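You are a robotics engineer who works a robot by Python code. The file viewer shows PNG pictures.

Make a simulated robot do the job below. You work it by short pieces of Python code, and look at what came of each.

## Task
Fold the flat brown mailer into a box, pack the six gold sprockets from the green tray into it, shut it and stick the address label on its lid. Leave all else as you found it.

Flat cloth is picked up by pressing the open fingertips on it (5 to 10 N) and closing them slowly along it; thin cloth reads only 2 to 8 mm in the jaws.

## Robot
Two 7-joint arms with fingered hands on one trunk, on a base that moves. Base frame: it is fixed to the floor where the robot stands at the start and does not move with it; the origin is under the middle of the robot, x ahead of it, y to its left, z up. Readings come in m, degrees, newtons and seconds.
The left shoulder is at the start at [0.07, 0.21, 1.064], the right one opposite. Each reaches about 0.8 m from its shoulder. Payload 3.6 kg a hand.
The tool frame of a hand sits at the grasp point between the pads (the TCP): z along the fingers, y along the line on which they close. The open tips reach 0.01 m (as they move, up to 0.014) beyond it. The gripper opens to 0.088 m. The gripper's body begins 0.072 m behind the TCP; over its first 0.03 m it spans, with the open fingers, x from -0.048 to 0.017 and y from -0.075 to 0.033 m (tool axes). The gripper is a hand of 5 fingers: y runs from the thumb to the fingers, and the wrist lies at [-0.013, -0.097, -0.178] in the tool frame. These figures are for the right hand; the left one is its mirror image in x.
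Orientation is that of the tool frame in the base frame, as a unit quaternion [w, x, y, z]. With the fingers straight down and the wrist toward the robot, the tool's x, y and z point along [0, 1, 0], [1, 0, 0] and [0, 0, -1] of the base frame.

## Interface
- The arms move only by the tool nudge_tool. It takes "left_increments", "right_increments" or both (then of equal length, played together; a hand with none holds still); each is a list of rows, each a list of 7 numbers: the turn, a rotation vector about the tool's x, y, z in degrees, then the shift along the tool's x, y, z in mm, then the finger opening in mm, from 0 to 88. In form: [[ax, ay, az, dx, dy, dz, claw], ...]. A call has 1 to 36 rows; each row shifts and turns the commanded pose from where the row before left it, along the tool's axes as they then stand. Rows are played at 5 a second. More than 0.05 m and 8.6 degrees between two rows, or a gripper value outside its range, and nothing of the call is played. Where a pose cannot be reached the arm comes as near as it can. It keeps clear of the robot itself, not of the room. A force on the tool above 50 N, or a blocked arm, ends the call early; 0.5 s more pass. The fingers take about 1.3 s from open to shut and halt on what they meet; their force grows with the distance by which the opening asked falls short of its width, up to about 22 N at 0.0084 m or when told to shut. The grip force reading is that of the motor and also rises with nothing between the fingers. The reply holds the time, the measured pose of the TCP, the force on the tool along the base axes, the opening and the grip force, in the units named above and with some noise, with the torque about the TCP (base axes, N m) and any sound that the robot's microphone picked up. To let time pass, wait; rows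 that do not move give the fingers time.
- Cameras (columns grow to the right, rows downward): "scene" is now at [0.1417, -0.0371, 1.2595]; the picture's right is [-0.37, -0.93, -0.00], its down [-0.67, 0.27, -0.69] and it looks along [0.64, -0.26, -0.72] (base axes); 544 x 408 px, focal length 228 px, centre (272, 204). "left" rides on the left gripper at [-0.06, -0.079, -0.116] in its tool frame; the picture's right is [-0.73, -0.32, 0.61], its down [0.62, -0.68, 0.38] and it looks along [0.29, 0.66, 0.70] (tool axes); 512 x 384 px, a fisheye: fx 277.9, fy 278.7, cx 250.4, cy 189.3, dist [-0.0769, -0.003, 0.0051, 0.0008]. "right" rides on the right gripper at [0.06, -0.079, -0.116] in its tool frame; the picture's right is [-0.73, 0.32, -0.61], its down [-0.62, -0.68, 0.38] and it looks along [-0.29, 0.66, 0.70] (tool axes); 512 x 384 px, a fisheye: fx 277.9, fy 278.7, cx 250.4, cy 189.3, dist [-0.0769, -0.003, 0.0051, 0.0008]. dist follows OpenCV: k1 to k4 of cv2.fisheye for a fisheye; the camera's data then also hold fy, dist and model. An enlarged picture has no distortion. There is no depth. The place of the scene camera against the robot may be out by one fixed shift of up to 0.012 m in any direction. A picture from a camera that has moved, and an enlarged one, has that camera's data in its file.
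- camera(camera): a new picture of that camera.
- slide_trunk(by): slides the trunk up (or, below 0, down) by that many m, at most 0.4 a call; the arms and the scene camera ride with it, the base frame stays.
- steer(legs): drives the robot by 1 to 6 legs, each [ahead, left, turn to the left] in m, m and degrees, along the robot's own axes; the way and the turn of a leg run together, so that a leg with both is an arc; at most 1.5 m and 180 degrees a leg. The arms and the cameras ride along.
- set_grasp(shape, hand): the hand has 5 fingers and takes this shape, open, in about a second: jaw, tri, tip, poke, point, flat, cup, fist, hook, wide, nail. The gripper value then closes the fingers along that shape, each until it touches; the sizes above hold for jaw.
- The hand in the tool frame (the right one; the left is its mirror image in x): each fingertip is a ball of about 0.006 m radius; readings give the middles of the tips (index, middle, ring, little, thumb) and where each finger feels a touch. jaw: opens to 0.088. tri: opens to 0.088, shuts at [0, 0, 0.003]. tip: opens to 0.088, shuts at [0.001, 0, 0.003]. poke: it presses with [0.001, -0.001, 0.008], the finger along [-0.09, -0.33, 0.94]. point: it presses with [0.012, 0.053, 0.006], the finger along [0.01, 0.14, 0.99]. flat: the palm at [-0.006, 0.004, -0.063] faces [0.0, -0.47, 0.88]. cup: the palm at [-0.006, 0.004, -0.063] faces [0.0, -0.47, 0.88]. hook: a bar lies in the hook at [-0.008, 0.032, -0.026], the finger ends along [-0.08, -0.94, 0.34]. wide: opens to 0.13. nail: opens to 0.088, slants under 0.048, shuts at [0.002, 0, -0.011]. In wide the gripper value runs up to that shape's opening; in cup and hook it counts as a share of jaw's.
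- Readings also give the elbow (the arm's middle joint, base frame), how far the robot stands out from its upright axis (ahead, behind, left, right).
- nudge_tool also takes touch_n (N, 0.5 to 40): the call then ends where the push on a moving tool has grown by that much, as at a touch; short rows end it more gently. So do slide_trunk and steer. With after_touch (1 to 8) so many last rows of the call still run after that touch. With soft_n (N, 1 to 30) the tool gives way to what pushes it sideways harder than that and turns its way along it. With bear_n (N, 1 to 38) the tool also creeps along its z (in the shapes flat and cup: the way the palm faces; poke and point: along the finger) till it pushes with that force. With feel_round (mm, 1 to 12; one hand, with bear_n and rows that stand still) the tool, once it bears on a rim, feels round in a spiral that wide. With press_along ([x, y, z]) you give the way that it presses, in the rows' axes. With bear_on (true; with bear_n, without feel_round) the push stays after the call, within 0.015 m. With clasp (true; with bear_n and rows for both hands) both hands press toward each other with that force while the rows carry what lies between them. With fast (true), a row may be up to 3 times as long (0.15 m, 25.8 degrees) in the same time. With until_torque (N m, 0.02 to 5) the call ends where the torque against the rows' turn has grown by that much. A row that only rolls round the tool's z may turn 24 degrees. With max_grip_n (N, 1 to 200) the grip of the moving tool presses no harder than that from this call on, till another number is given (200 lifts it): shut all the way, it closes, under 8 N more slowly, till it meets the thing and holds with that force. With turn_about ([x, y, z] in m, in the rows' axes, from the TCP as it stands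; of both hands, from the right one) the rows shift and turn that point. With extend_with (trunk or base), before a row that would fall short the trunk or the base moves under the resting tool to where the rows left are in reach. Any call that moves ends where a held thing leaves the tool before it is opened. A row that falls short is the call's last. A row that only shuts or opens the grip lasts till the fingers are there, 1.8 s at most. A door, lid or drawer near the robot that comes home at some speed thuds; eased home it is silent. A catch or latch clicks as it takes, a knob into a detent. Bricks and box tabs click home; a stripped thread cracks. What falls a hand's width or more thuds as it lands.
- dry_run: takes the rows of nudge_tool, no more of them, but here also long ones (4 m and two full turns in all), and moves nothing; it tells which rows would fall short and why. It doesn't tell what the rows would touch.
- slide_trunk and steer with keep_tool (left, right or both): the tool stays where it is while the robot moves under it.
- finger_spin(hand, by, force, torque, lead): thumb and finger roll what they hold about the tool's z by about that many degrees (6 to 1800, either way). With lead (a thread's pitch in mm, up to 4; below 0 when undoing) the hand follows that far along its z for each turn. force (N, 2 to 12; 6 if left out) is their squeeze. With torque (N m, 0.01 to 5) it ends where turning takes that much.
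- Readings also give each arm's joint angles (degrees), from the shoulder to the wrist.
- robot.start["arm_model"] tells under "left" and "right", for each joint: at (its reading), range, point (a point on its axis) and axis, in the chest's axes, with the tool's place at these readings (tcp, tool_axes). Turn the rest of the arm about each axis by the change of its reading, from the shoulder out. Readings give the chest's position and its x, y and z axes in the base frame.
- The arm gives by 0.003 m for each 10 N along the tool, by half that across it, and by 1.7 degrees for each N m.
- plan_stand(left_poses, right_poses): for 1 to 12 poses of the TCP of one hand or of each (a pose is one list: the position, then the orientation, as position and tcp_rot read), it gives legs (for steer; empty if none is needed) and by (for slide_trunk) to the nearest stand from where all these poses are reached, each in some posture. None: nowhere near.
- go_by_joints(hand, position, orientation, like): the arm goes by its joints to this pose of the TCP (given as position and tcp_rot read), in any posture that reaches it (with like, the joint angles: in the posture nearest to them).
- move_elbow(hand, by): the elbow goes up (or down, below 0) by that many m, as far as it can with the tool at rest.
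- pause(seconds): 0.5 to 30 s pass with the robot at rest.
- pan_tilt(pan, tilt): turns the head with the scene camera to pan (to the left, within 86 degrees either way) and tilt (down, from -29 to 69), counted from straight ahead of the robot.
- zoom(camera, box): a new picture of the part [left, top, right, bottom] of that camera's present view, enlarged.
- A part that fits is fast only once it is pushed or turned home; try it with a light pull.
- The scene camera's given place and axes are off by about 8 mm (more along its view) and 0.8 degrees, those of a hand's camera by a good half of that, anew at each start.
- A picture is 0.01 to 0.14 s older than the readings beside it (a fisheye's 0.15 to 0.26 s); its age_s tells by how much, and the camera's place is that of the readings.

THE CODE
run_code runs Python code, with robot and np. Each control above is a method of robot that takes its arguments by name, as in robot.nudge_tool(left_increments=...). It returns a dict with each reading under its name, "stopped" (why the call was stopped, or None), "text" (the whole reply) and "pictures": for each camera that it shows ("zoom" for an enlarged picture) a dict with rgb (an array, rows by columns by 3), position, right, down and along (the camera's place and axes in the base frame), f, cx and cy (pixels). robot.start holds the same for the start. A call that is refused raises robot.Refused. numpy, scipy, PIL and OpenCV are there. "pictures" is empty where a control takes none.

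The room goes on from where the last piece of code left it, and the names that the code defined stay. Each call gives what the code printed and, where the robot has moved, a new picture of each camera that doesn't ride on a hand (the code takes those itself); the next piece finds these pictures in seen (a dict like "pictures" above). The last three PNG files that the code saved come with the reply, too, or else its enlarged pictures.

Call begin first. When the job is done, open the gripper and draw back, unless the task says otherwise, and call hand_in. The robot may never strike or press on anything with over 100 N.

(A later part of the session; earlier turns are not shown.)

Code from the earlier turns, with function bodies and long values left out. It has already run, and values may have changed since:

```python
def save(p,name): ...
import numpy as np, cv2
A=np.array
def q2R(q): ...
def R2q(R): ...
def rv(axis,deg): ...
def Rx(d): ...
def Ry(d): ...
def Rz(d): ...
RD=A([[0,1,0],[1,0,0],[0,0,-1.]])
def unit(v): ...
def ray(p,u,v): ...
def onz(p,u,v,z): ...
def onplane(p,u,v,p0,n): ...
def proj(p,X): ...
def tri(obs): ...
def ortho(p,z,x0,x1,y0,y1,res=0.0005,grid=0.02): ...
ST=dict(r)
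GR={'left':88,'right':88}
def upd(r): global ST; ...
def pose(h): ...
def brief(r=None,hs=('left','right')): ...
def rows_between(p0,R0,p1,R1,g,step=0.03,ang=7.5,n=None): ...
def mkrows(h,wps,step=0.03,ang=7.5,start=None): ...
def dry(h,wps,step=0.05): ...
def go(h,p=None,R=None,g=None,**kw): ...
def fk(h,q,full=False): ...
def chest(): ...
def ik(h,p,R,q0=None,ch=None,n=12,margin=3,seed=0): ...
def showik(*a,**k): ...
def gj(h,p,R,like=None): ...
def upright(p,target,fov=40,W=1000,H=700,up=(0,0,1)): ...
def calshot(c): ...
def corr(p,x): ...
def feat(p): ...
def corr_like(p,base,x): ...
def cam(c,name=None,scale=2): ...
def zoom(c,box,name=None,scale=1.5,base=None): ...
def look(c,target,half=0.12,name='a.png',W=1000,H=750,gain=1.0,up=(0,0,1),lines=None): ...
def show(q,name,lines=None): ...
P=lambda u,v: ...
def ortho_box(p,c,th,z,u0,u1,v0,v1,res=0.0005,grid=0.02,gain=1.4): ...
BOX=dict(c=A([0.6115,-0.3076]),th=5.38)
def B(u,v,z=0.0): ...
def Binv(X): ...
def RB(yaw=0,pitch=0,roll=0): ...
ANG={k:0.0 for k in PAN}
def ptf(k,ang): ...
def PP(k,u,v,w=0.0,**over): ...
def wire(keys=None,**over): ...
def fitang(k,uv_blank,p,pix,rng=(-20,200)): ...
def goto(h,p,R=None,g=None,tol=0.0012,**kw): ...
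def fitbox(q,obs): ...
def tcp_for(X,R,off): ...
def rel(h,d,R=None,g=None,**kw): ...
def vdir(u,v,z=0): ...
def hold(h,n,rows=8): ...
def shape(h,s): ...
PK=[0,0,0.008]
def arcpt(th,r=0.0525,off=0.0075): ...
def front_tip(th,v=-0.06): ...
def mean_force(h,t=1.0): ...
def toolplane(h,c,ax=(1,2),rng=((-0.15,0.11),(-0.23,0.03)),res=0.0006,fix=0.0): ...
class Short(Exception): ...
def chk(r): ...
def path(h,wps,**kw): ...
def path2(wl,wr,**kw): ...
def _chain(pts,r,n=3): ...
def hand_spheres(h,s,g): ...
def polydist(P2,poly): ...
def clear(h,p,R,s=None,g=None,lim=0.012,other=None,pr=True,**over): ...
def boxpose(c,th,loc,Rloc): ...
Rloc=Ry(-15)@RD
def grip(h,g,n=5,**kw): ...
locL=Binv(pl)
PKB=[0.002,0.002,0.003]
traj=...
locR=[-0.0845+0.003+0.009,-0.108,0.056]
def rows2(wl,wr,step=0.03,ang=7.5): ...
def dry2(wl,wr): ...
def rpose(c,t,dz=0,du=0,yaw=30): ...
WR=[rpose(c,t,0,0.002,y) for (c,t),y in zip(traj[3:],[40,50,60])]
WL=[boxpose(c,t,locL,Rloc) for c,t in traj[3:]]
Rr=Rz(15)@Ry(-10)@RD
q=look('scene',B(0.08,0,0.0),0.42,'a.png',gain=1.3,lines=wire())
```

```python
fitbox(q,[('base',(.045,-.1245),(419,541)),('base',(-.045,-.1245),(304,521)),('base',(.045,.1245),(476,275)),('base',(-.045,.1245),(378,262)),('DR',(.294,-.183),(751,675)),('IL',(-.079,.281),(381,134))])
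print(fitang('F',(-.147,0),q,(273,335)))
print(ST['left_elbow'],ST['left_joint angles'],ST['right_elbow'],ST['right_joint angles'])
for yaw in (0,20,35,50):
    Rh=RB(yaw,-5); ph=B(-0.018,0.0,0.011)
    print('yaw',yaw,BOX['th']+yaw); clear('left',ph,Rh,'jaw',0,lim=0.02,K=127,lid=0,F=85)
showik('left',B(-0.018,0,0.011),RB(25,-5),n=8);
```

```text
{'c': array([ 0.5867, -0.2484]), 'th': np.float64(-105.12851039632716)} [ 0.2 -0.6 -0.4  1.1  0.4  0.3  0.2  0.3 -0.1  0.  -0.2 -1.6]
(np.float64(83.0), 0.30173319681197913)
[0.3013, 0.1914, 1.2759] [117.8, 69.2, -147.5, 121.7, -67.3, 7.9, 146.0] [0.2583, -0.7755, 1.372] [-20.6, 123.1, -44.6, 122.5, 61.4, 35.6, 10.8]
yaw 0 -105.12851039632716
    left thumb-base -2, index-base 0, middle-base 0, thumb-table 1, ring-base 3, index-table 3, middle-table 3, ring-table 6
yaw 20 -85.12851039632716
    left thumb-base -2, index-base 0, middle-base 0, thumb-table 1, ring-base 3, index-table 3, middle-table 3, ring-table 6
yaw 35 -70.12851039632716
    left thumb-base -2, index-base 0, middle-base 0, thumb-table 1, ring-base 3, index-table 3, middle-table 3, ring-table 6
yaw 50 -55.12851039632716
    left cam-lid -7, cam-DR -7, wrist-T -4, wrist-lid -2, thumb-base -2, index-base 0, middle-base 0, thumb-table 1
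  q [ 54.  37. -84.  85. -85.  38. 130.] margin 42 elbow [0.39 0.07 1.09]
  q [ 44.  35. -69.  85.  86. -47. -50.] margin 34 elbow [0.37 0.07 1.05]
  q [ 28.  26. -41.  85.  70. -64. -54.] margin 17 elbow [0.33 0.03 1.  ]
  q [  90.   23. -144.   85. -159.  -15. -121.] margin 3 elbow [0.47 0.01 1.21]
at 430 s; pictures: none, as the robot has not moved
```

```python
ANG.update(F=83)
Rh=RB(25,-5)
grip('left',0)
gj('left',B(-0.018,0,0.13),Rh,like=[44,35,-69,100,86,-47,-50])
goto('left',B(-0.018,0,0.02),Rh); go('left',B(-0.018,0,0.012),step=0.004,quiet=True); hold('left',20)
FT=[-0.009,0.0835,-0.011]  # flat: middle fingertip
def Rw(yaw,pitch=0,roll=0): return Rz(yaw)@Ry(pitch)@Rx(roll)@RD
for yaw in(45,60):
    R=Rw(yaw,-28); print(yaw); showik('right',tcp_for(B(0.335,-0.085,-0.025),R,FT),R,n=8)
R=Rw(72,-10); showik('right',tcp_for(B(0.06,0,0.05),R,FT),R,n=8);
```

```text
left p [0.5516, -0.1012, 0.9715] q [0.123, 0.946, 0.298, 0.037] F [0.9, 0.0, 0.1] op 0.0 gf 21.0
   None ['time: 432.8', "left joints allow a turn about the tool's z of: [0.0, 0.0]"]
None
left p [0.5907, -0.2302, 0.9297] q [0.042, 0.996, 0.084, 0.004] F [0.2, 1.0, -0.5] op 0.0 gf 21.8
   None ['time: 435.9']
[51.8, 41.8, -64.8, 100.7, 85.1, -56.5, -35.1] [0.3836, 0.0942, 1.1012]
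left p [0.5907, -0.2314, 0.8194] q [0.046, 0.995, 0.087, 0.005] F [-0.8, -0.3, -0.1] op 0.0 gf 22.2
   None ['time: 438.7', "left joints allow a turn about the tool's z of: [130.0, -100.0]"]
hold left [-0.6, 1.2, 20.2] [0.5928, -0.2319, 0.8121] None
45
  q [-39.  51. -14.  91. -15.  33.  37.] margin 27 elbow [ 0.08 -0.75  1.07]
  q [ -41.   30.    9.   91.  123.  -47. -115.] margin 25 elbow [ 0.03 -0.67  1.02]
  q [  24.   70. -108.   91. -120.  -48.  166.] margin 6 elbow [ 0.22 -0.79  1.12]
  q [ -28.   64.  -38.   91. -160.  -34. -169.] margin 3 elbow [ 0.13 -0.78  1.1 ]
60
  q [ 13.  70. -86.  82.  23.  46.  12.] margin 35 elbow [ 0.21 -0.79  1.11]
  q [-26.  57. -24.  82. -24.  46.  44.] margin 35 elbow [ 0.13 -0.76  1.07]
  q [ -31.   38.    4.   82.  122.  -59. -117.] margin 22 elbow [ 0.08 -0.7   1.02]
  q [  16.   70.  -89.   82. -155.  -46. -169.] margin 3 elbow [ 0.22 -0.79  1.12]
  q [ 29.  44. -59. 102.  73. -41. -36.] margin 40 elbow [ 0.31 -0.71  1.04]
  q [  24.   41.  -52.  102. -109.   45.  142.] margin 30 elbow [ 0.3  -0.7   1.02]
  q [  33.   46.  -65.  102. -106.   37.  146.] margin 26 elbow [ 0.32 -0.71  1.05]
  q [ 11.  29. -30. 102.  63. -61. -46.] margin 20 elbow [ 0.26 -0.65  0.98]
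  q [  81.   41. -131.  102. -141.    1. -150.] margin 16 elbow [ 0.42 -0.69  1.19]
at 441 s; pictures: scene
```

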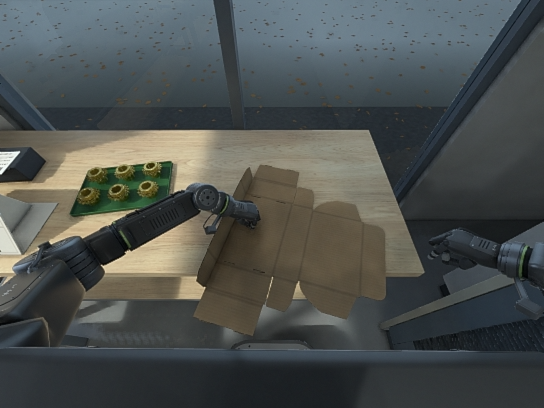

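```python
shape('right','flat')
R0=Rw(55,-28)
W0=[(tcp_for(B(0.42,-0.115,0.06),R0,FT),R0),(tcp_for(B(0.42,-0.115,-0.028),R0,FT),R0),(tcp_for(B(0.325,-0.095,-0.028),R0,FT),R0)]
for w in W0: clear('right',*w,lim=0.025)
gj('right',*W0[0],like=[0,65,-70,95,10,40,20])
dry('right',W0[1:]+[(tcp_for(B(0.325,-0.095,0.05),R0,FT),R0),(tcp_for(B(0.2,-0.04,0.08),Rw(65,-28),FT),Rw(65,-28)),(tcp_for(B(0.06,0,0.05),Rw(72,-10),FT),Rw(72,-10))]);
```

```text
right clear
    right clear
    right palm-T 10, middle-T 11, ring-T 11, index-T 13, little-T 13, index-lid 15, index-DR 18, middle-lid 21
right p [0.3204, -0.6759, 0.8101] q [0.073, 0.292, 0.925, 0.23] F [-0.5, 0.7, -0.1] op 0.0 gf 0.0
   None ['time: 444.5']
[-26.2, 90.0, -54.8, 95.5, 33.2, 55.2, 5.0] [0.1867, -0.8175, 1.2118]
every row is in reach
right fingertips at the last pose, as now bent (base frame): [[0.551, -0.305, 0.857], [0.571, -0.301, 0.858], [0.586, -0.314, 0.86], [0.598, -0.338, 0.868], [0.517, -0.33, 0.874]]
at 444 s; pictures: scene
```

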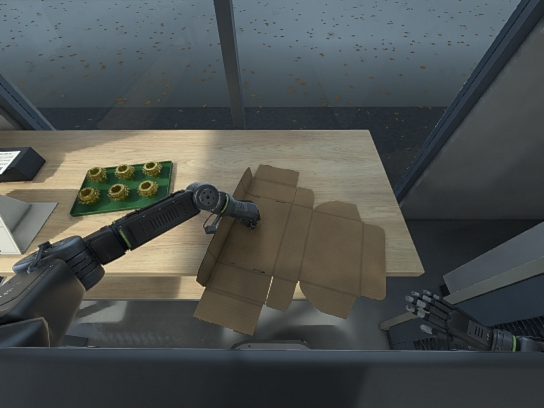

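```python
path('right',W0[1:],quiet=True)
path('right',[(tcp_for(B(0.325,-0.095,0.035),R0,FT),R0)],step=0.012)
R1=Rw(62,-25)
path('right',[(tcp_for(B(0.27,-0.07,0.05),R1,FT),R1),(tcp_for(B(0.235,-0.04,0.075),R1,FT),R1)],step=0.012)
print(ST.get('right_touch'))
q=look('scene',B(0.1,0,0.05),0.36,'a.png',gain=1.3,lines=wire(K=24,lid=8))
```

```text
right p [0.3631, -0.589, 0.7848] q [0.072, 0.292, 0.925, 0.23] F [0.3, 0.4, -1.7] op 0.0 gf 0.0
   None ['time: 449.1', "right joints allow a turn about the tool's z of: [110.0, -200.0]"]
right p [0.4449, -0.5224, 0.8321] q [0.053, 0.238, 0.947, 0.21] F [-1.5, -1.6, -2.0] op 0.0 gf 0.1
   None ['time: 451.9', "right joints allow a turn about the tool's z of: [120.0, -230.0]"]
[None, [-0.0056, 0.0934, -0.0138], None, None, None]
at 452 s; pictures: scene, a.png
```

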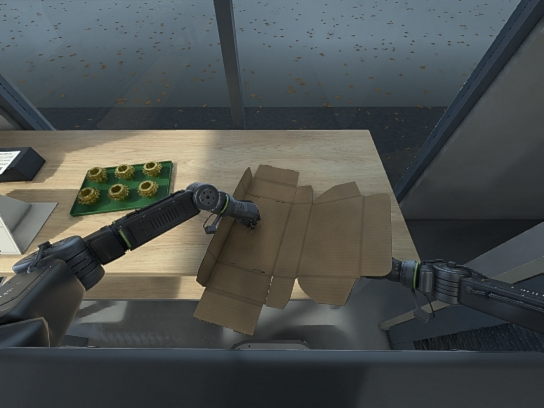

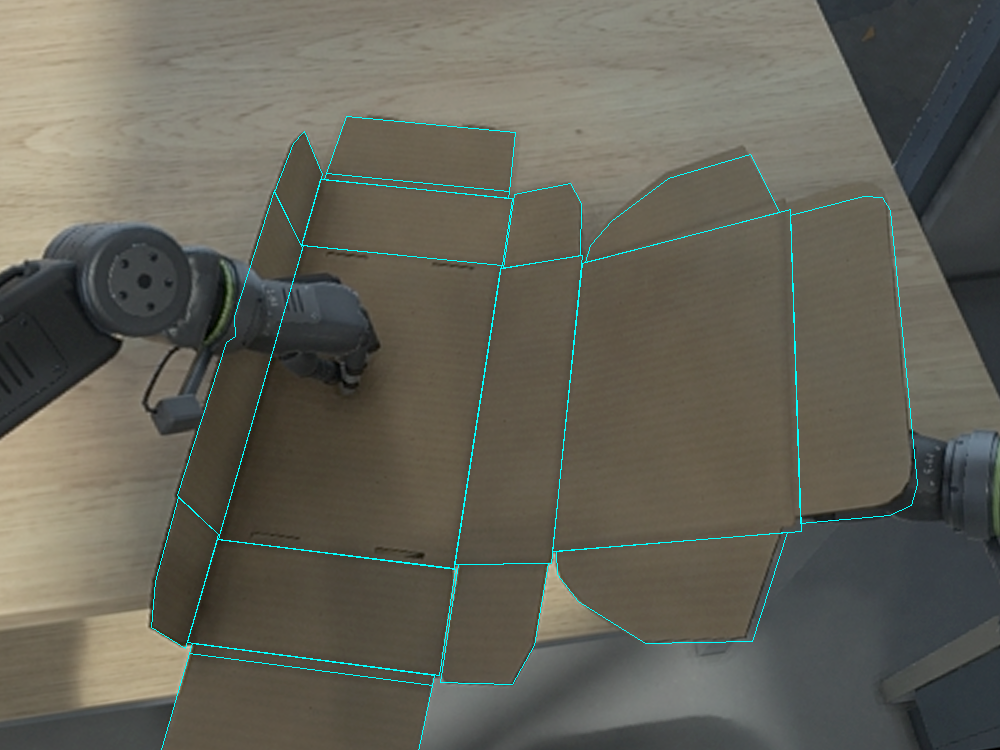

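```python
def back_tip(th,r,v=0.0,off=0.011):
    t=np.radians(th); return B(0.0845+r*np.cos(t)+off*np.sin(t),v,0.0015+r*np.sin(t)-off*np.cos(t))
W=[]
for t,r_,v,pit in [(38,0.125,-0.03,-25),(47,0.095,-0.02,-25),(58,0.068,-0.01,-23),(72,0.058,0,-20),(82,0.057,0,-18),(90,0.056,0,-17)]:
    R=Rw(70,pit); W.append((tcp_for(back_tip(t,r_,v),R,FT),R)); clear('right',*W[-1],K=t,lim=0.01)
path('right',W[:3],step=0.01); print(ST.get('right_touch'))
path('right',W[3:],step=0.008); print(ST.get('right_touch'),ST['left_force'])
q=look('scene',B(0.05,0,0.08),0.33,'a.png',gain=1.3,lines=wire(K=90,lid=0))
```

```text
right index-lid 1, middle-lid 3
    right index-lid 3, middle-lid 3
    right middle-K 4, index-lid 4, middle-lid 4, index-K 5
    right middle-K 3, index-K 6, index-lid 7
    right middle-K 3, index-K 7, index-lid 9
    right middle-K 3, index-K 8
right p [0.5107, -0.4395, 0.8102] q [0.036, 0.164, 0.965, 0.2] F [-2.8, -4.5, -0.3] op 0.0 gf 0.1
   None ['time: 455.0', "right joints allow a turn about the tool's z of: [110.0, -250.0]"]
[None, [-0.0047, 0.0978, -0.0185], None, None, None]
right p [0.5249, -0.4059, 0.8258] q [0.031, 0.168, 0.974, 0.151] F [-5.7, -1.7, 7.5] op 0.0 gf 0.0
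   None ['time: 456.8', "right joints allow a turn about the tool's z of: [100.0, -260.0]"]
[None, [-0.0042, 0.0974, -0.0193], None, None, None] [1.0, -1.3, 18.9]
at 457 s; pictures: scene, a.png
```

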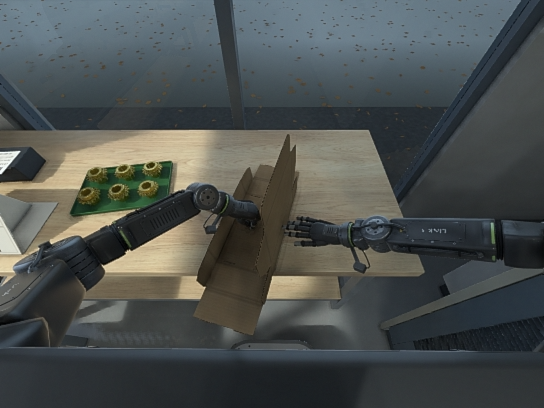

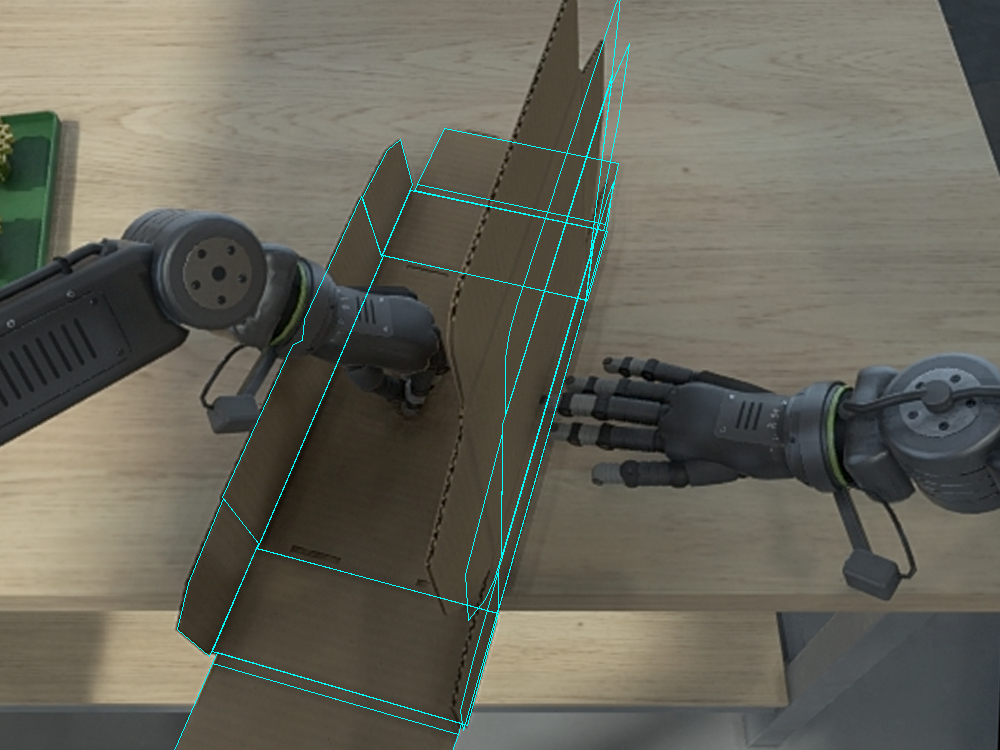

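```python
print(mean_force('right'),ST['right_fingertips'],ST.get('right_touch'),ST['right_wrist_torque'],ST['right_joint angles'])
p,R=pose('right'); print(Binv(p+R@A(ST['right_touch'][1])))
print(fitang('K',(.139,-.208),q,(466,651)))
q2=look('right',B(0.085,0,0.05),0.12,'b.png',gain=1.3,W=800,H=600,lines=wire(['K','KR','KL','lid','base'],K=96))
```

```text
[-5.7  0.   6.9] [[0.0089, 0.0793, -0.0178], [-0.012, 0.092, -0.0184], [-0.0262, 0.0796, -0.017], [-0.0458, 0.064, -0.0307], [0.0342, 0.0482, -0.0401]] [None, [-0.0097, 0.0983, -0.0195], None, None, None] [0.56, -0.57, 0.43] [64.1, 53.8, -111.2, 104.5, -39.1, 5.5, 94.5]
[ 0.0811 -0.0026  0.0747]
(np.float64(96.0), 58.90288502306288)
at 458 s; pictures: scene, b.png
```

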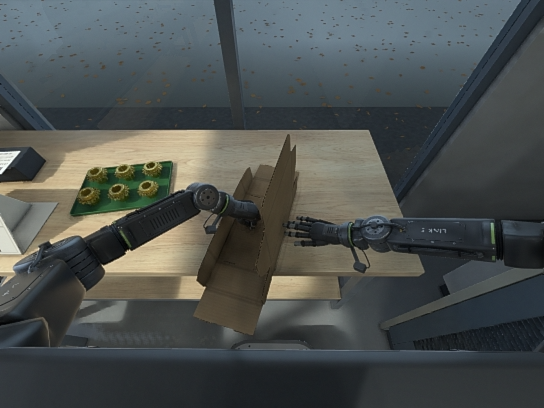

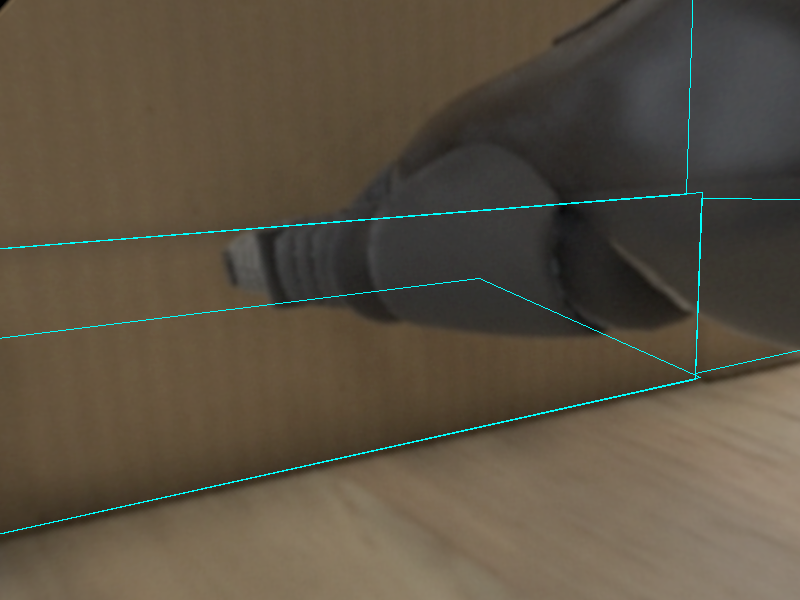

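```python
rel('right',[0,0,0.010],step=0.004,quiet=True); print(ST['right_force'],ST['right_fingertips'][1])
rel('right',vdir(0.02,0,-0.002),step=0.005,quiet=True); print(ST['right_force'],ST['right_fingertips'][1],ST.get('right_touch'))
rel('right',vdir(0.03,0,-0.012),step=0.005,quiet=True); print(ST['right_force'],ST['right_fingertips'],ST.get('right_touch'))
q=look('scene',B(0.05,0,0.08),0.33,'a.png',gain=1.3,lines=wire(K=62,lid=0))
```

```text
[-4.7, -1.4, 6.0] [-0.0104, 0.0863, -0.013]
[-2.5, -0.8, 1.4] [-0.0086, 0.087, -0.0142] [None, [-0.0062, 0.0943, -0.0131], None, None, None]
[-0.3, 0.6, 0.7] [[0.0098, 0.0824, -0.0222], [-0.0086, 0.089, -0.0157], [-0.0264, 0.0798, -0.0177], [-0.0458, 0.064, -0.0307], [0.0342, 0.0482, -0.0401]] None
at 462 s; pictures: scene, a.png
```

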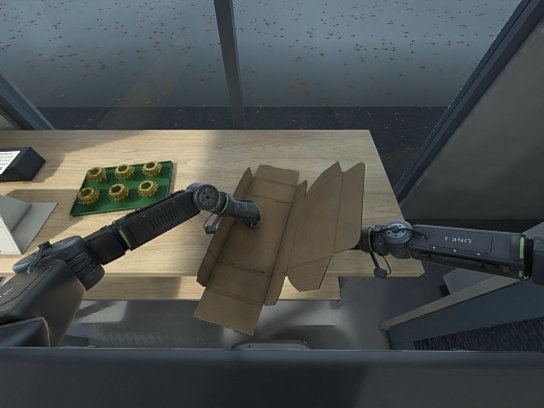

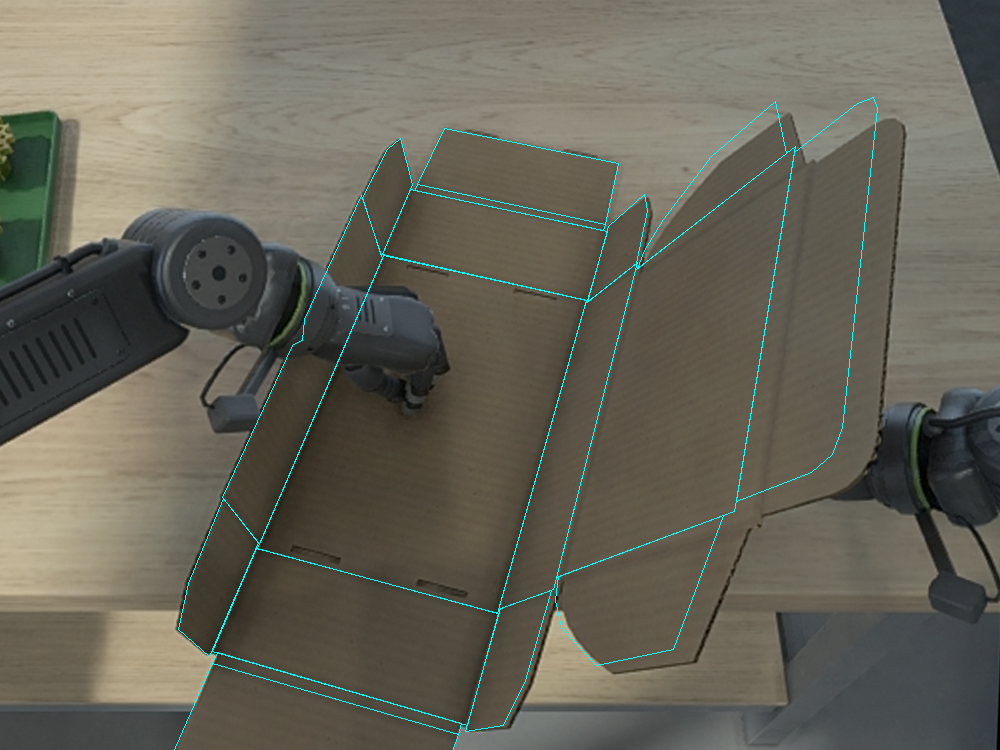

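```python
FT=[-0.009,0.089,-0.0157]
W=[]
for t,pit in [(45,-20),(58,-20),(70,-18),(82,-15),(94,-12),(104,-10),(114,-8),(123,-6)]:
    R=Rw(72,pit); W.append((tcp_for(back_tip(t,0.052,0,0.008),R,FT),R)); clear('right',*W[-1],K=max(t,59),lim=0.004)
path('right',W[:5],step=0.008); print(ST.get('right_touch'),ST['right_fingertips'][1])
path('right',W[5:],step=0.006); print(ST.get('right_touch'),ST['right_fingertips'][1],ST['left_force'])
p,R=pose('right'); e=Binv(p+R@A(ST['right_touch'][1])); print(e,np.degrees(np.arctan2(e[2]-0.0015,e[0]-0.0845)))
q=look('scene',B(0.03,0,0.08),0.33,'a.png',gain=1.3,lines=wire(K=123,lid=0))
```

```text
right clear
    right clear
    right clear
    right clear
    right clear
    right middle-K 4
    right middle-K 3
    right middle-K 2
right p [0.5295, -0.4117, 0.8203] q [0.016, 0.156, 0.982, 0.105] F [-0.2, -3.3, -1.1] op 0.0 gf 0.1
   None ['time: 465.6', "right joints allow a turn about the tool's z of: [140.0, -270.0]"]
[None, [-0.0055, 0.0939, -0.0132], None, None, None] [-0.0096, 0.0866, -0.015]
right p [0.5351, -0.39, 0.8259] q [0.009, 0.156, 0.986, 0.052] F [-1.5, -3.4, 2.0] op 0.0 gf 0.1
   None ['time: 467.4', "right joints allow a turn about the tool's z of: [140.0, -280.0]"]
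[None, [-0.0073, 0.0959, -0.0166], None, None, None] [-0.0095, 0.0896, -0.0173] [-0.5, 0.5, 20.6]
[ 0.057  -0.001   0.0525] 118.3108995805307
at 467 s; pictures: scene, a.png
```

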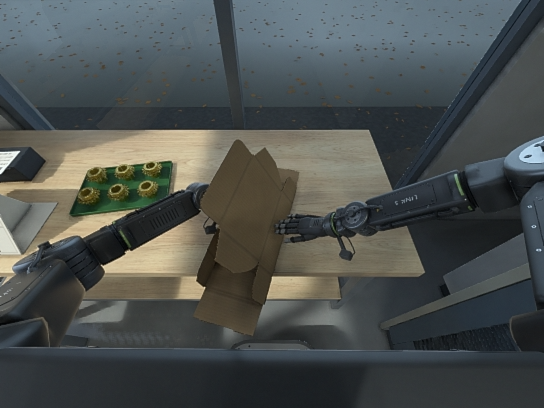

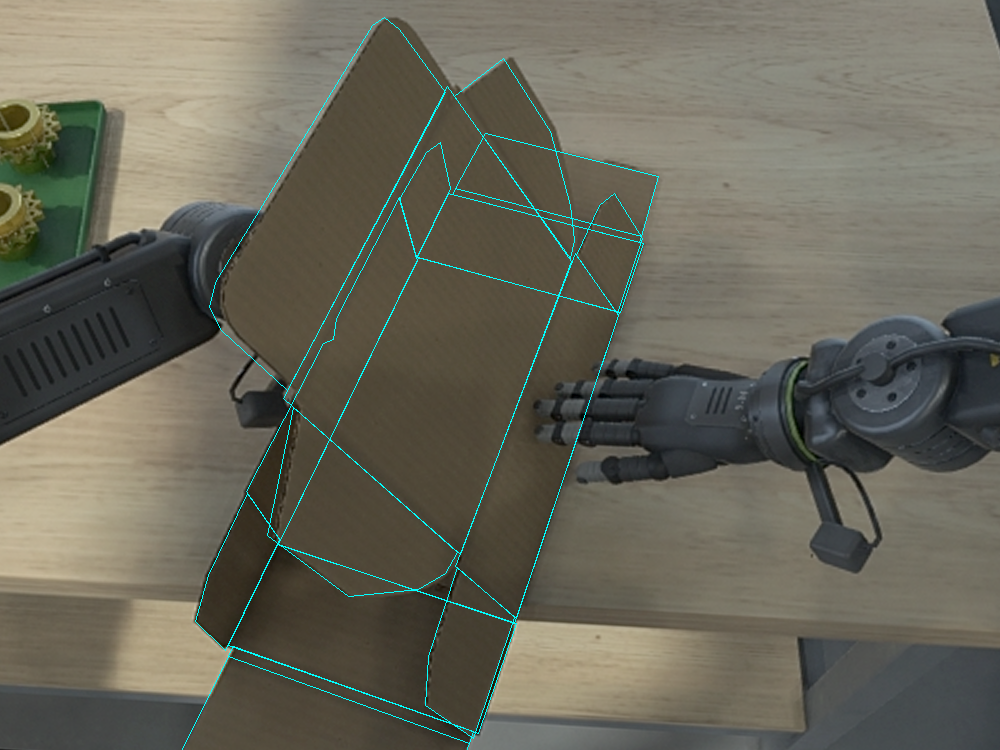

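```python
R=Rw(72,-5); go('right',tcp_for(back_tip(128,0.052,0,0.008),R,FT),R,step=0.003); print(ST['left_force'])
p,R=pose('right'); e=Binv(p+R@A(ST['right_touch'][1])); print(e,np.degrees(np.arctan2(e[2]-0.0015,e[0]-0.0845)))
W=[]
for t,pit in [(118,-7),(108,-9),(98,-11),(88,-13),(78,-15),(65,-17)]:
    R=Rw(72,pit); W.append((tcp_for(back_tip(t,0.053,0,0.008),R,FT),R))
path('right',W,step=0.004); print(ST.get('right_touch'))
q=look('scene',B(0.03,0,0.08),0.33,'a.png',gain=1.3,lines=wire(K=90,lid=0))
```

```text
right p [0.537, -0.385, 0.8236] q [0.006, 0.156, 0.987, 0.046] F [-0.8, -4.3, 2.4] op 0.0 gf 0.1
   None ['time: 468.4', "right joints allow a turn about the tool's z of: [140.0, -290.0]"]
[-0.9, 0.2, 21.2]
[ 0.0498 -0.0029  0.05  ] 125.55046850798506
right p [0.5234, -0.4303, 0.8055] q [0.024, 0.154, 0.978, 0.141] F [-0.1, -0.2, 0.4] op 0.0 gf 0.1
   None ['time: 472.8', "right joints allow a turn about the tool's z of: [110.0, -250.0]"]
None
at 473 s; pictures: scene, a.png
```

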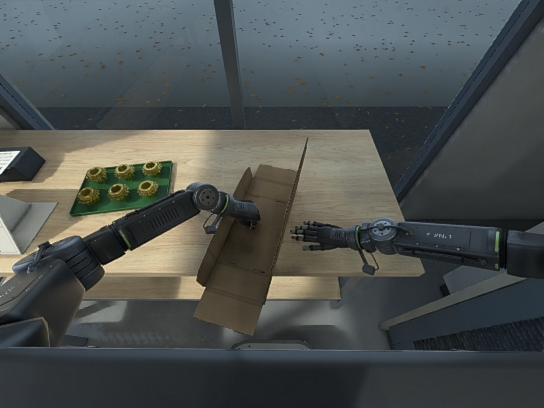

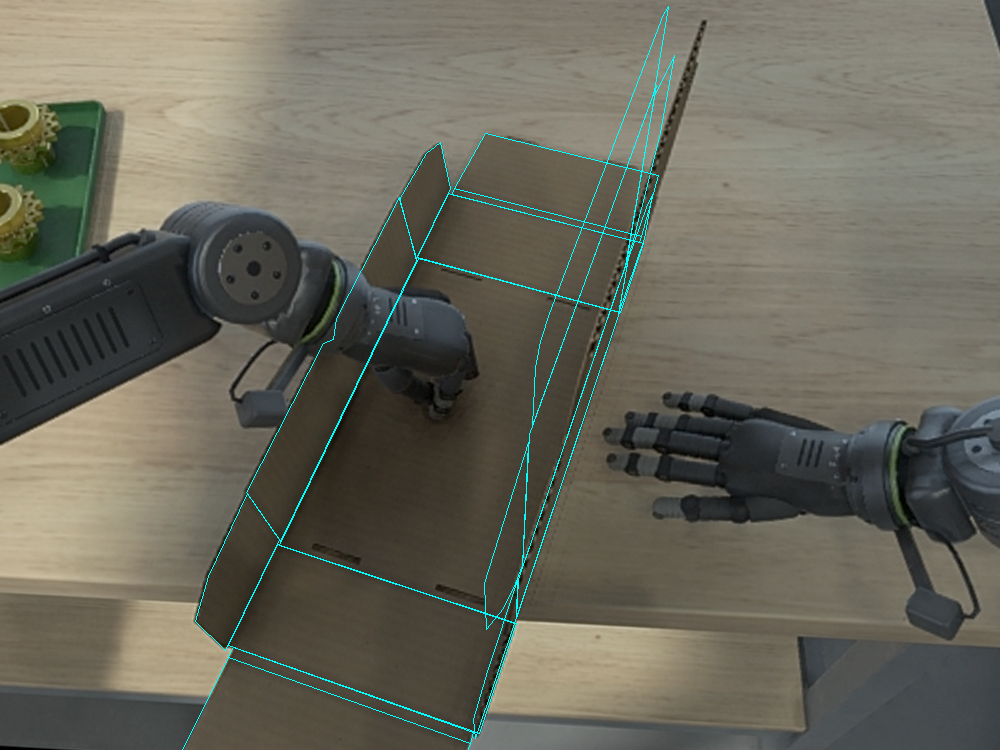

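```python
ANG.update(K=88,lid=-2)
rel('right',vdir(0.05,-0.03,0.05),quiet=True)
rel('left',[0,0,0.09],quiet=True)
loc=[-0.0845-0.006,-0.045,0.050]; Rloc=Ry(-12)@RD
c0,th0=BOX['c'].copy(),BOX['th']
traj=[(A([0.61,-0.275]),-85),(A([0.63,-0.30]),-62)]
p0,R0=boxpose(c0,th0,loc,Rloc)
clear('left',p0,R0,g=45); clear('left',p0+[0,0,0.055],R0,g=45)
dry('left',[(p0+[0,0,0.055],R0),(p0,R0)]+[boxpose(c,t,loc,Rloc) for c,t in traj]);
```

```text
left clear
    left clear
every row is in reach
left fingertips at the last pose, as now bent (base frame): [[0.544, -0.244, 0.847], [0.557, -0.239, 0.847], [0.57, -0.233, 0.85], [0.581, -0.228, 0.86], [0.551, -0.244, 0.851]]
at 475 s; pictures: scene
```

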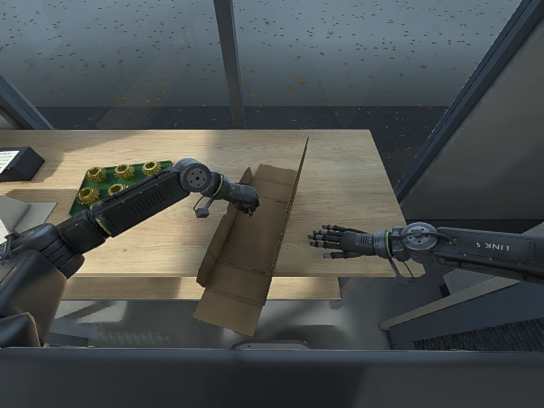

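```python
go('right',[0.42,-0.66,0.93],Rw(45,-20),quiet=True)
path('left',[(p0+[0,0,0.055],R0,45)],quiet=True); grip('left',45,4); goto('left',p0,R0)
grip('left',0)
path('left',[boxpose(c,t,loc,Rloc) for c,t in traj],step=0.006,ang=2.5)
BOX.update(c=traj[-1][0],th=traj[-1][1])
q=look('scene',B(0.0,0,0.06),0.35,'a.png',gain=1.3,lines=wire())
```

```text
left p [0.5658, -0.1496, 0.9065] q [0.105, 0.986, -0.129, -0.014] F [-0.6, 0.8, -0.3] op 0.0447 gf 0.0
   None ['time: 480.4', "left joints allow a turn about the tool's z of: [100.0, -120.0]"]
None
left p [0.5674, -0.1491, 0.8495] q [0.105, 0.986, -0.131, -0.013] F [0.0, -0.2, -0.4] op 0.0446 gf 0.0
   None ['time: 482.0', "left joints allow a turn about the tool's z of: [100.0, -50.0]"]
left p [0.5675, -0.1495, 0.8497] q [0.104, 0.986, -0.131, -0.014] F [-0.3, -0.2, -0.7] op 0.0001 gf 22.0
   None ['time: 484.9', "left joints allow a turn about the tool's z of: [100.0, -50.0]"]
[[-0.0063, 0.0006, 0.0038], [0.0068, -0.001, 0.0029], [0.0217, -0.0033, -0.0006], [0.0348, -0.0027, -0.0109], [-0.0007, -0.003, 0.0023]]
left p [0.5478, -0.241, 0.8503] q [0.102, 0.965, 0.242, 0.027] F [-0.6, 0.0, -0.4] op 0.0001 gf 22.3
   None ['time: 489.3', "left joints allow a turn about the tool's z of: [200.0, -90.0]"]
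at 489 s; pictures: scene, a.png
```

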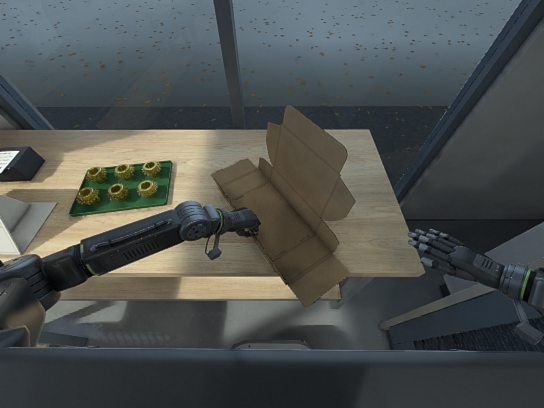

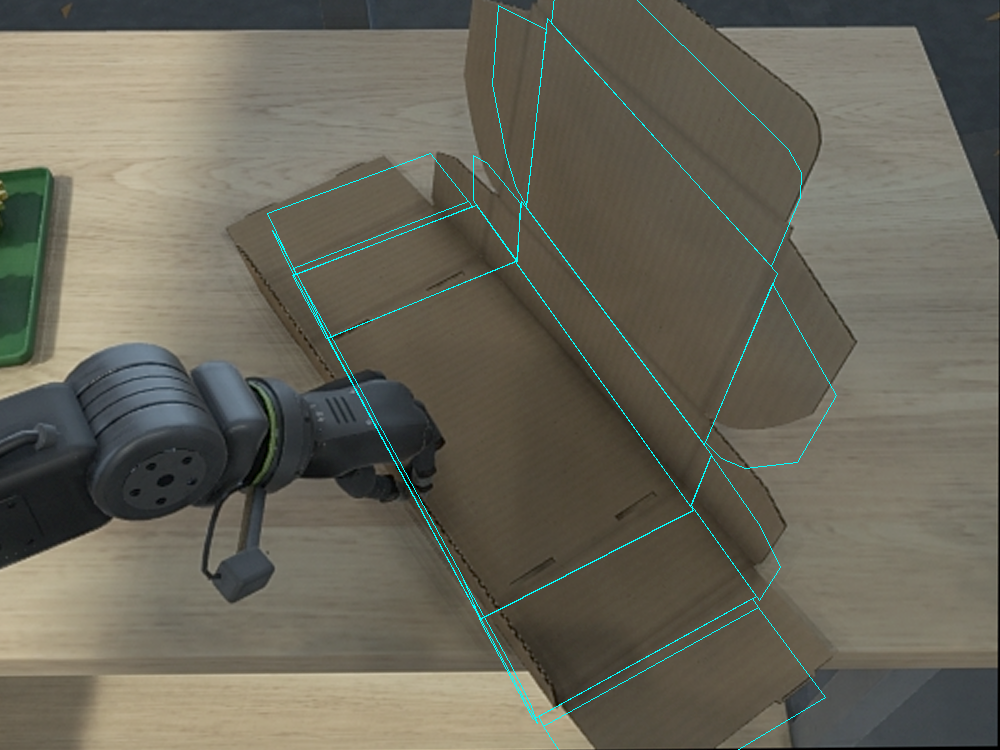

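```python
grip('left',45,4)
rel('left',[0,0,0.06],quiet=True)
q=look('scene',B(0.0,-0.03,0.06),0.38,None,gain=1.3)
q0=q; show(q,'a.png')
```

```text
left p [0.5479, -0.2409, 0.85] q [0.102, 0.965, 0.242, 0.027] F [-0.8, -0.2, 0.5] op 0.0449 gf 0.1
   None ['time: 491.4', "left joints allow a turn about the tool's z of: [200.0, -90.0]"]
None
at 492 s; pictures: scene, a.png
```

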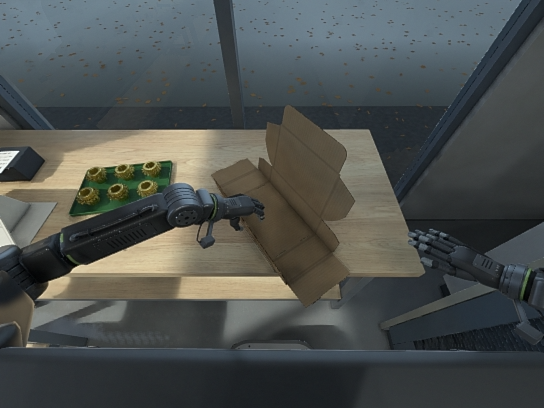

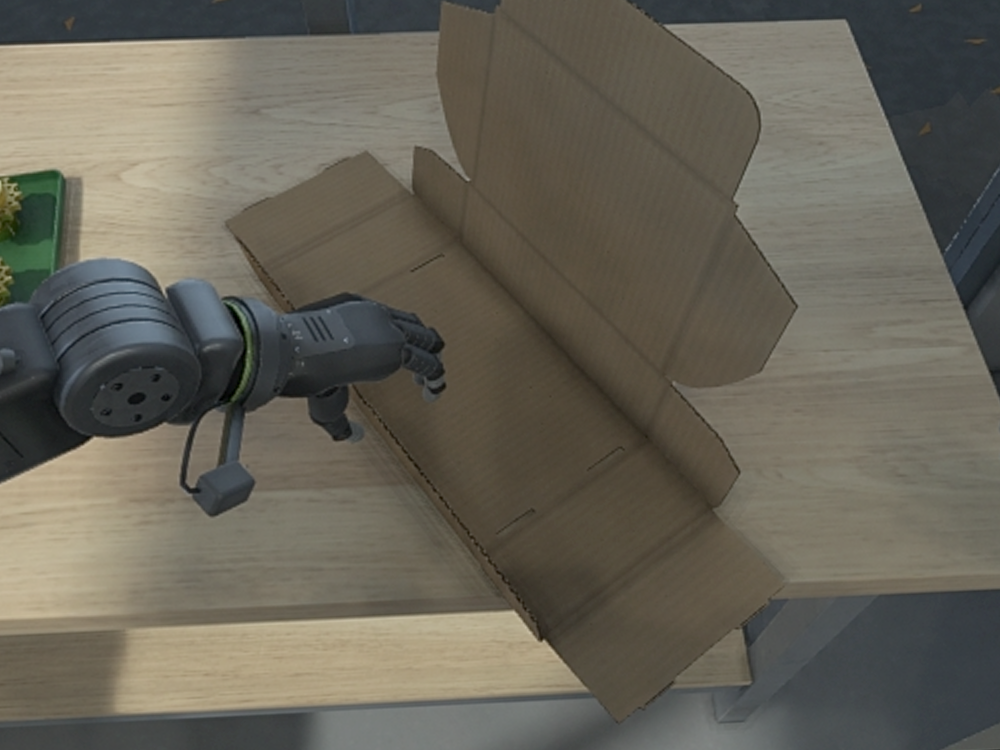

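```python
fitbox(q,[('base',(.045,-.1245),(606,459)),('base',(-.045,-.1245),(516,522)),('base',(.045,.1245),(428,263)),('IL',(.079,.281),(366,151)),('IL',(-.079,.281),(225,222))])
print(fitang('K',(.139,-.208),q,(740,472)),fitang('F',(-.139,-.208),q,(541,637)),fitang('lid',(.294,-.183),q,(798,306),(-30,30)))
grip('left',0,4)
Rh=RB(-15,-5)
path('left',[(B(-0.005,0.045,0.11),Rh)],quiet=True); clear('left',B(-0.005,0.045,0.012),Rh,lim=0.02)
goto('left',B(-0.005,0.045,0.022),Rh); go('left',B(-0.005,0.045,0.012),step=0.004,quiet=True); hold('left',20)
shape('right','point'); upd(robot.pause(seconds=1)); print(ST['right_fingertips'])
```

```text
{'c': array([ 0.635 , -0.2886]), 'th': np.float64(-55.39578453995829)} [ 0.6 -0.2  0.1  0.8 -0.4  0.2  0.7 -1.1 -1.  -0.5]
(np.float64(81.5), 0.8100268147407063) (np.float64(79.0), 9.867023327649738) (np.float64(-10.5), 0.9913741326580378)
left p [0.5487, -0.2407, 0.9106] q [0.102, 0.965, 0.242, 0.027] F [-0.2, -0.2, -0.6] op 0.0 gf 21.5
   None ['time: 494.9', "left joints allow a turn about the tool's z of: [200.0, -60.0]"]
None
    left thumb-base -1, index-base 1, middle-base 1, thumb-table 2, ring-base 4, index-table 4, middle-table 4, ring-table 7
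left p [0.6698, -0.2593, 0.8215] q [0.042, 0.985, 0.169, 0.007] F [0.3, 0.2, 0.7] op 0.0 gf 22.1
   None ['time: 497.9', "left joints allow a turn about the tool's z of: [50.0, -90.0]"]
hold left [-0.6, 0.6, 19.9] [0.6689, -0.2594, 0.8123] None
[[0.0114, 0.0532, 0.0005], [-0.0084, -0.0067, -0.0478], [-0.0206, -0.0092, -0.0517], [-0.0306, -0.008, -0.0562], [0.0158, 0.0255, -0.0222]]
at 503 s; pictures: scene
```

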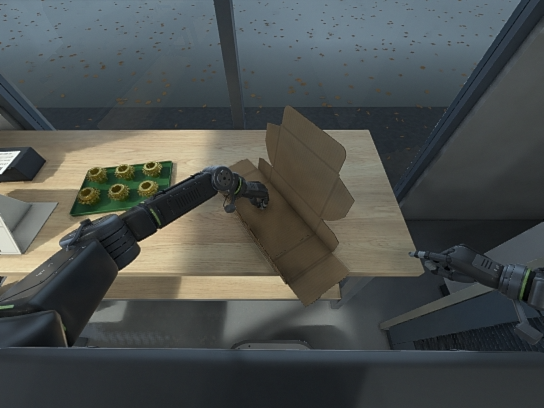

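```python
ANG.update(F=81,K=81.5,lid=-4,PR=3,IR=3)
PT=[0.0114,0.0532,0.0005]
def mir(h,o): return [-o[0],o[1],o[2]] if h=='left' else list(o)
def ear_path(h,k,angs,yaws,pit=-35,r=0.058,hgt=0.042):
    su=-1 if k[0]=='F' else 1; sv=-1 if k[1]=='R' else 1; W=[]
    for a,y in zip(angs,yaws):
        R=RB(y,pit); W.append((tcp_for(PP(k,su*(0.0845+hgt),sv*(0.128+r),-0.0085,**{k:a}),R,mir(h,PT)),R))
    return W
angs=[-15,0,20,40,60,80,100,115,128]
WF=ear_path('right','FR',angs,[72,72,75,80,85,90,95,100,105])
for a,w in zip(angs,WF): print(a,end=''); clear('right',*w,lim=0.008,other=pose('left'),FR=max(a,0))
dry('right',[(WF[0][0]+vdir(0,-0.06,0.08),WF[0][1])]+WF)
WK=ear_path('right','KR',angs,[100,100,98,95,92,90,85,80,75])
for a,w in zip(angs,WK): print(a,end=''); clear('right',*w,lim=0.008,other=pose('left'),KR=max(a,0),FR=85)
dry('right',[(WK[0][0]+vdir(0,-0.06,0.03),WK[0][1])]+WK); print(ST['right_joint angles'])
```

```text
-15    right clear
0    right index-FR -1
20    right index-FR -1
40    right index-FR 0
60    right index-FR 0
80    right index-FR 1
100    right index-FR 1
115    right index-FR 1
128    right index-FR 2
right hand would fall short: row 4, 5 (row 4: joint 4 at its end (1 is at the shoulder); short by 0.013 m and 1.0 degrees; another posture of the arm reaches the last pose; with extend_with the robot looks for a place from which the rows are in reach)
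right fingertips at the last pose, as now bent (base frame): [[0.531, -0.312, 0.851], [0.497, -0.383, 0.856], [0.504, -0.395, 0.858], [0.511, -0.402, 0.862], [0.506, -0.337, 0.853]]
-15    right clear
0    right index-KR 1
20    right index-KR 2
40    right index-KR 2
60    right index-KR 1
80    right index-KR 1
100    right index-KR 1
115    right index-KR 1
128    right index-KR 0
every row is in reach
right fingertips at the last pose, as now bent (base frame): [[0.577, -0.378, 0.85], [0.513, -0.422, 0.856], [0.512, -0.436, 0.858], [0.514, -0.446, 0.861], [0.543, -0.387, 0.852]]
[60.5, 109.4, -107.2, 121.1, -1.3, 23.9, 56.1]
at 503 s; pictures: scene
```

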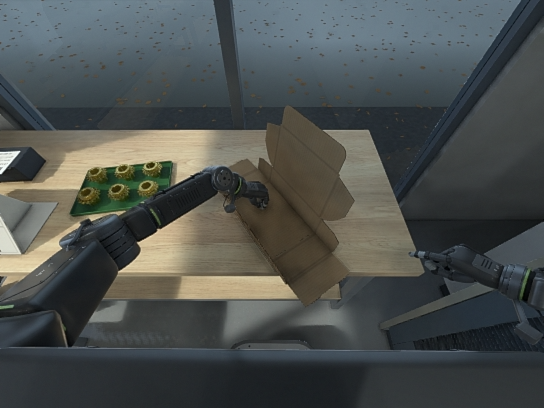

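```python
app=[(WF[0][0]+vdir(0.10,-0.07,0.03),WF[0][1]),(WF[0][0]+vdir(0,-0.045,0.0),WF[0][1])]
r=dry('right',app+WF)
if 'every row' in r['text']:
    path('right',app+WF[:1],quiet=True)
    path('right',WF[1:],step=0.008); print(ST.get('right_touch'))
    q=look('scene',B(0.0,-0.10,0.04),0.2,'b.png',gain=1.4,lines=wire(FR=128))
    path('right',WF[-2:3:-1]+[(WF[4][0]+vdir(0.02,-0.04,0),WF[4][1])],step=0.01,quiet=True)
    q=look('scene',B(0.0,-0.10,0.04),0.2,'a.png',gain=1.4,lines=wire(FR=88))
```

```text
every row is in reach
right fingertips at the last pose, as now bent (base frame): [[0.531, -0.312, 0.851], [0.497, -0.383, 0.857], [0.504, -0.395, 0.858], [0.511, -0.402, 0.862], [0.506, -0.337, 0.853]]
right p [0.509, -0.3519, 0.8183] q [0.104, 0.33, 0.894, 0.286] F [0.2, -0.9, 0.0] op 0.0 gf 0.0
   None ['time: 514.3', "right joints allow a turn about the tool's z of: [120.0, -250.0]"]
[[0.0148, 0.0579, 0.0043], None, None, None, None]
at 518 s; pictures: scene, b.png, a.png
```

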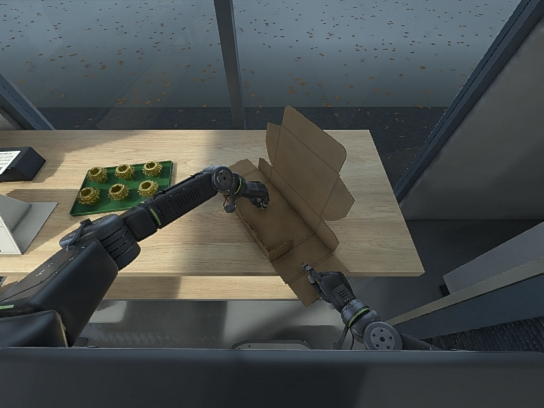

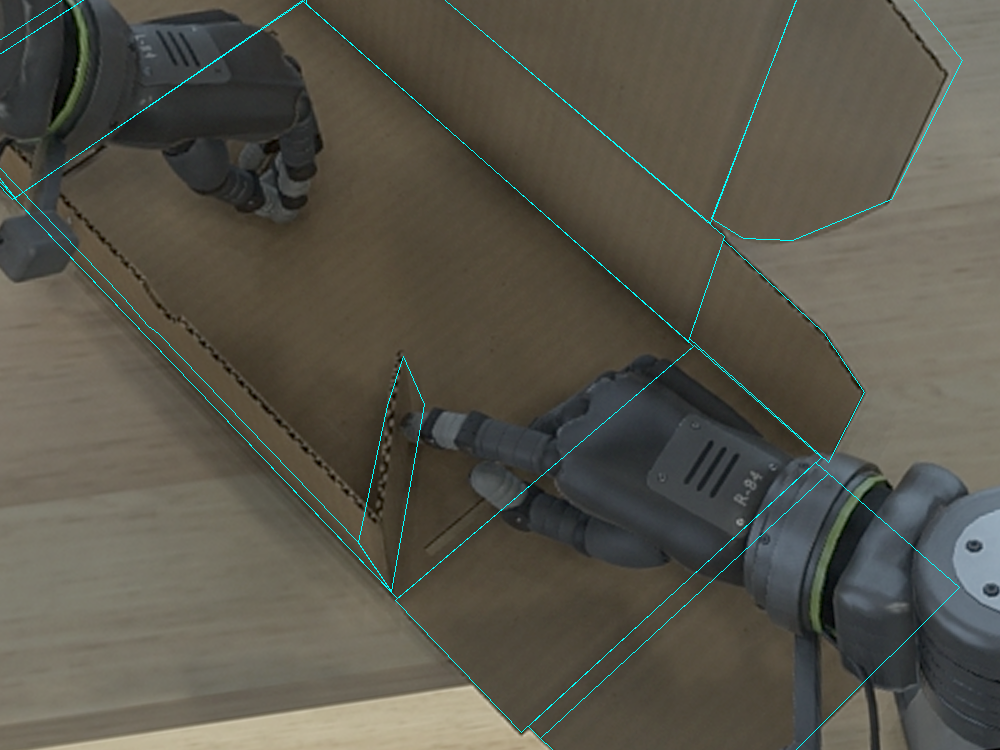

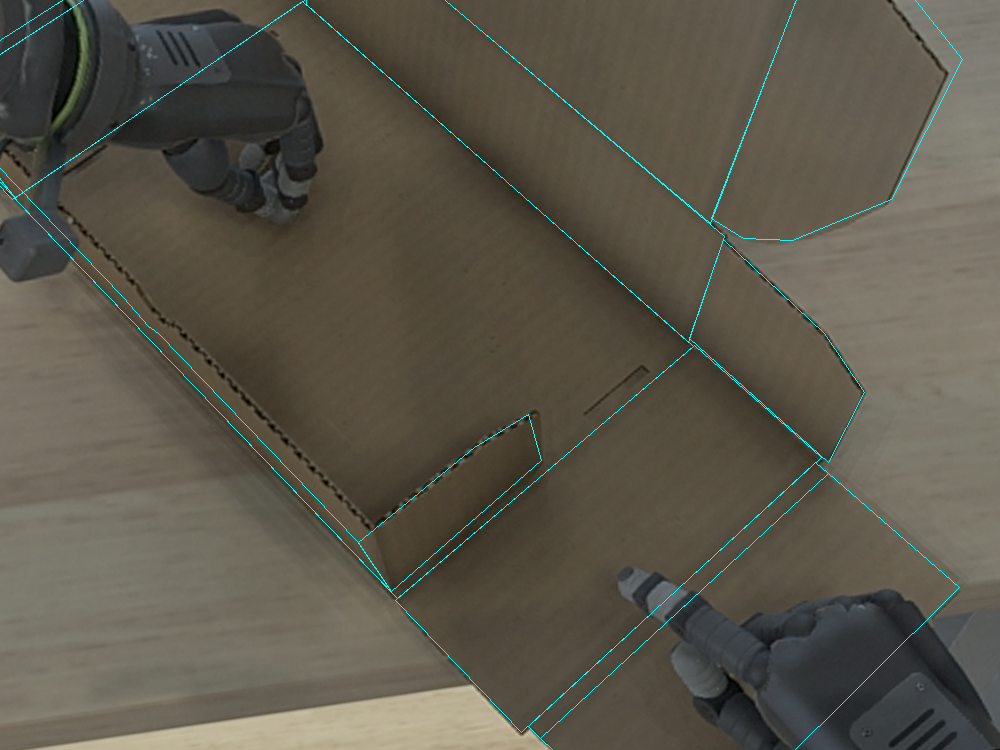

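```python
ANG.update(F=87,FR=88)
WK=ear_path('right','KR',angs,[100,100,98,95,92,90,85,80,75])
p,R=pose('right')
app=[(p+vdir(0,-0.04,0),R),(WK[0][0]+vdir(0,-0.05,0.0),WK[0][1])]
path('right',app+WK[:1],quiet=True)
path('right',WK[1:],step=0.008); print(ST.get('right_touch'))
q=look('scene',B(0.0,-0.10,0.04),0.2,'b.png',gain=1.4,lines=wire(KR=128))
path('right',WK[-2:3:-1]+[(WK[4][0]+vdir(-0.02,-0.06,0),WK[4][1])],step=0.01,quiet=True)
q=look('scene',B(0.0,-0.10,0.04),0.2,'a.png',gain=1.4,lines=wire(KR=88))
```

```text
right p [0.538, -0.4049, 0.8196] q [0.175, 0.548, 0.779, 0.247] F [-0.4, -0.1, 0.7] op 0.0802 gf 0.0
   None ['time: 526.5', "right joints allow a turn about the tool's z of: [10.0, -250.0]"]
[[0.0087, 0.0578, 0.0039], None, None, None, None]
at 530 s; pictures: scene, b.png, a.png
```

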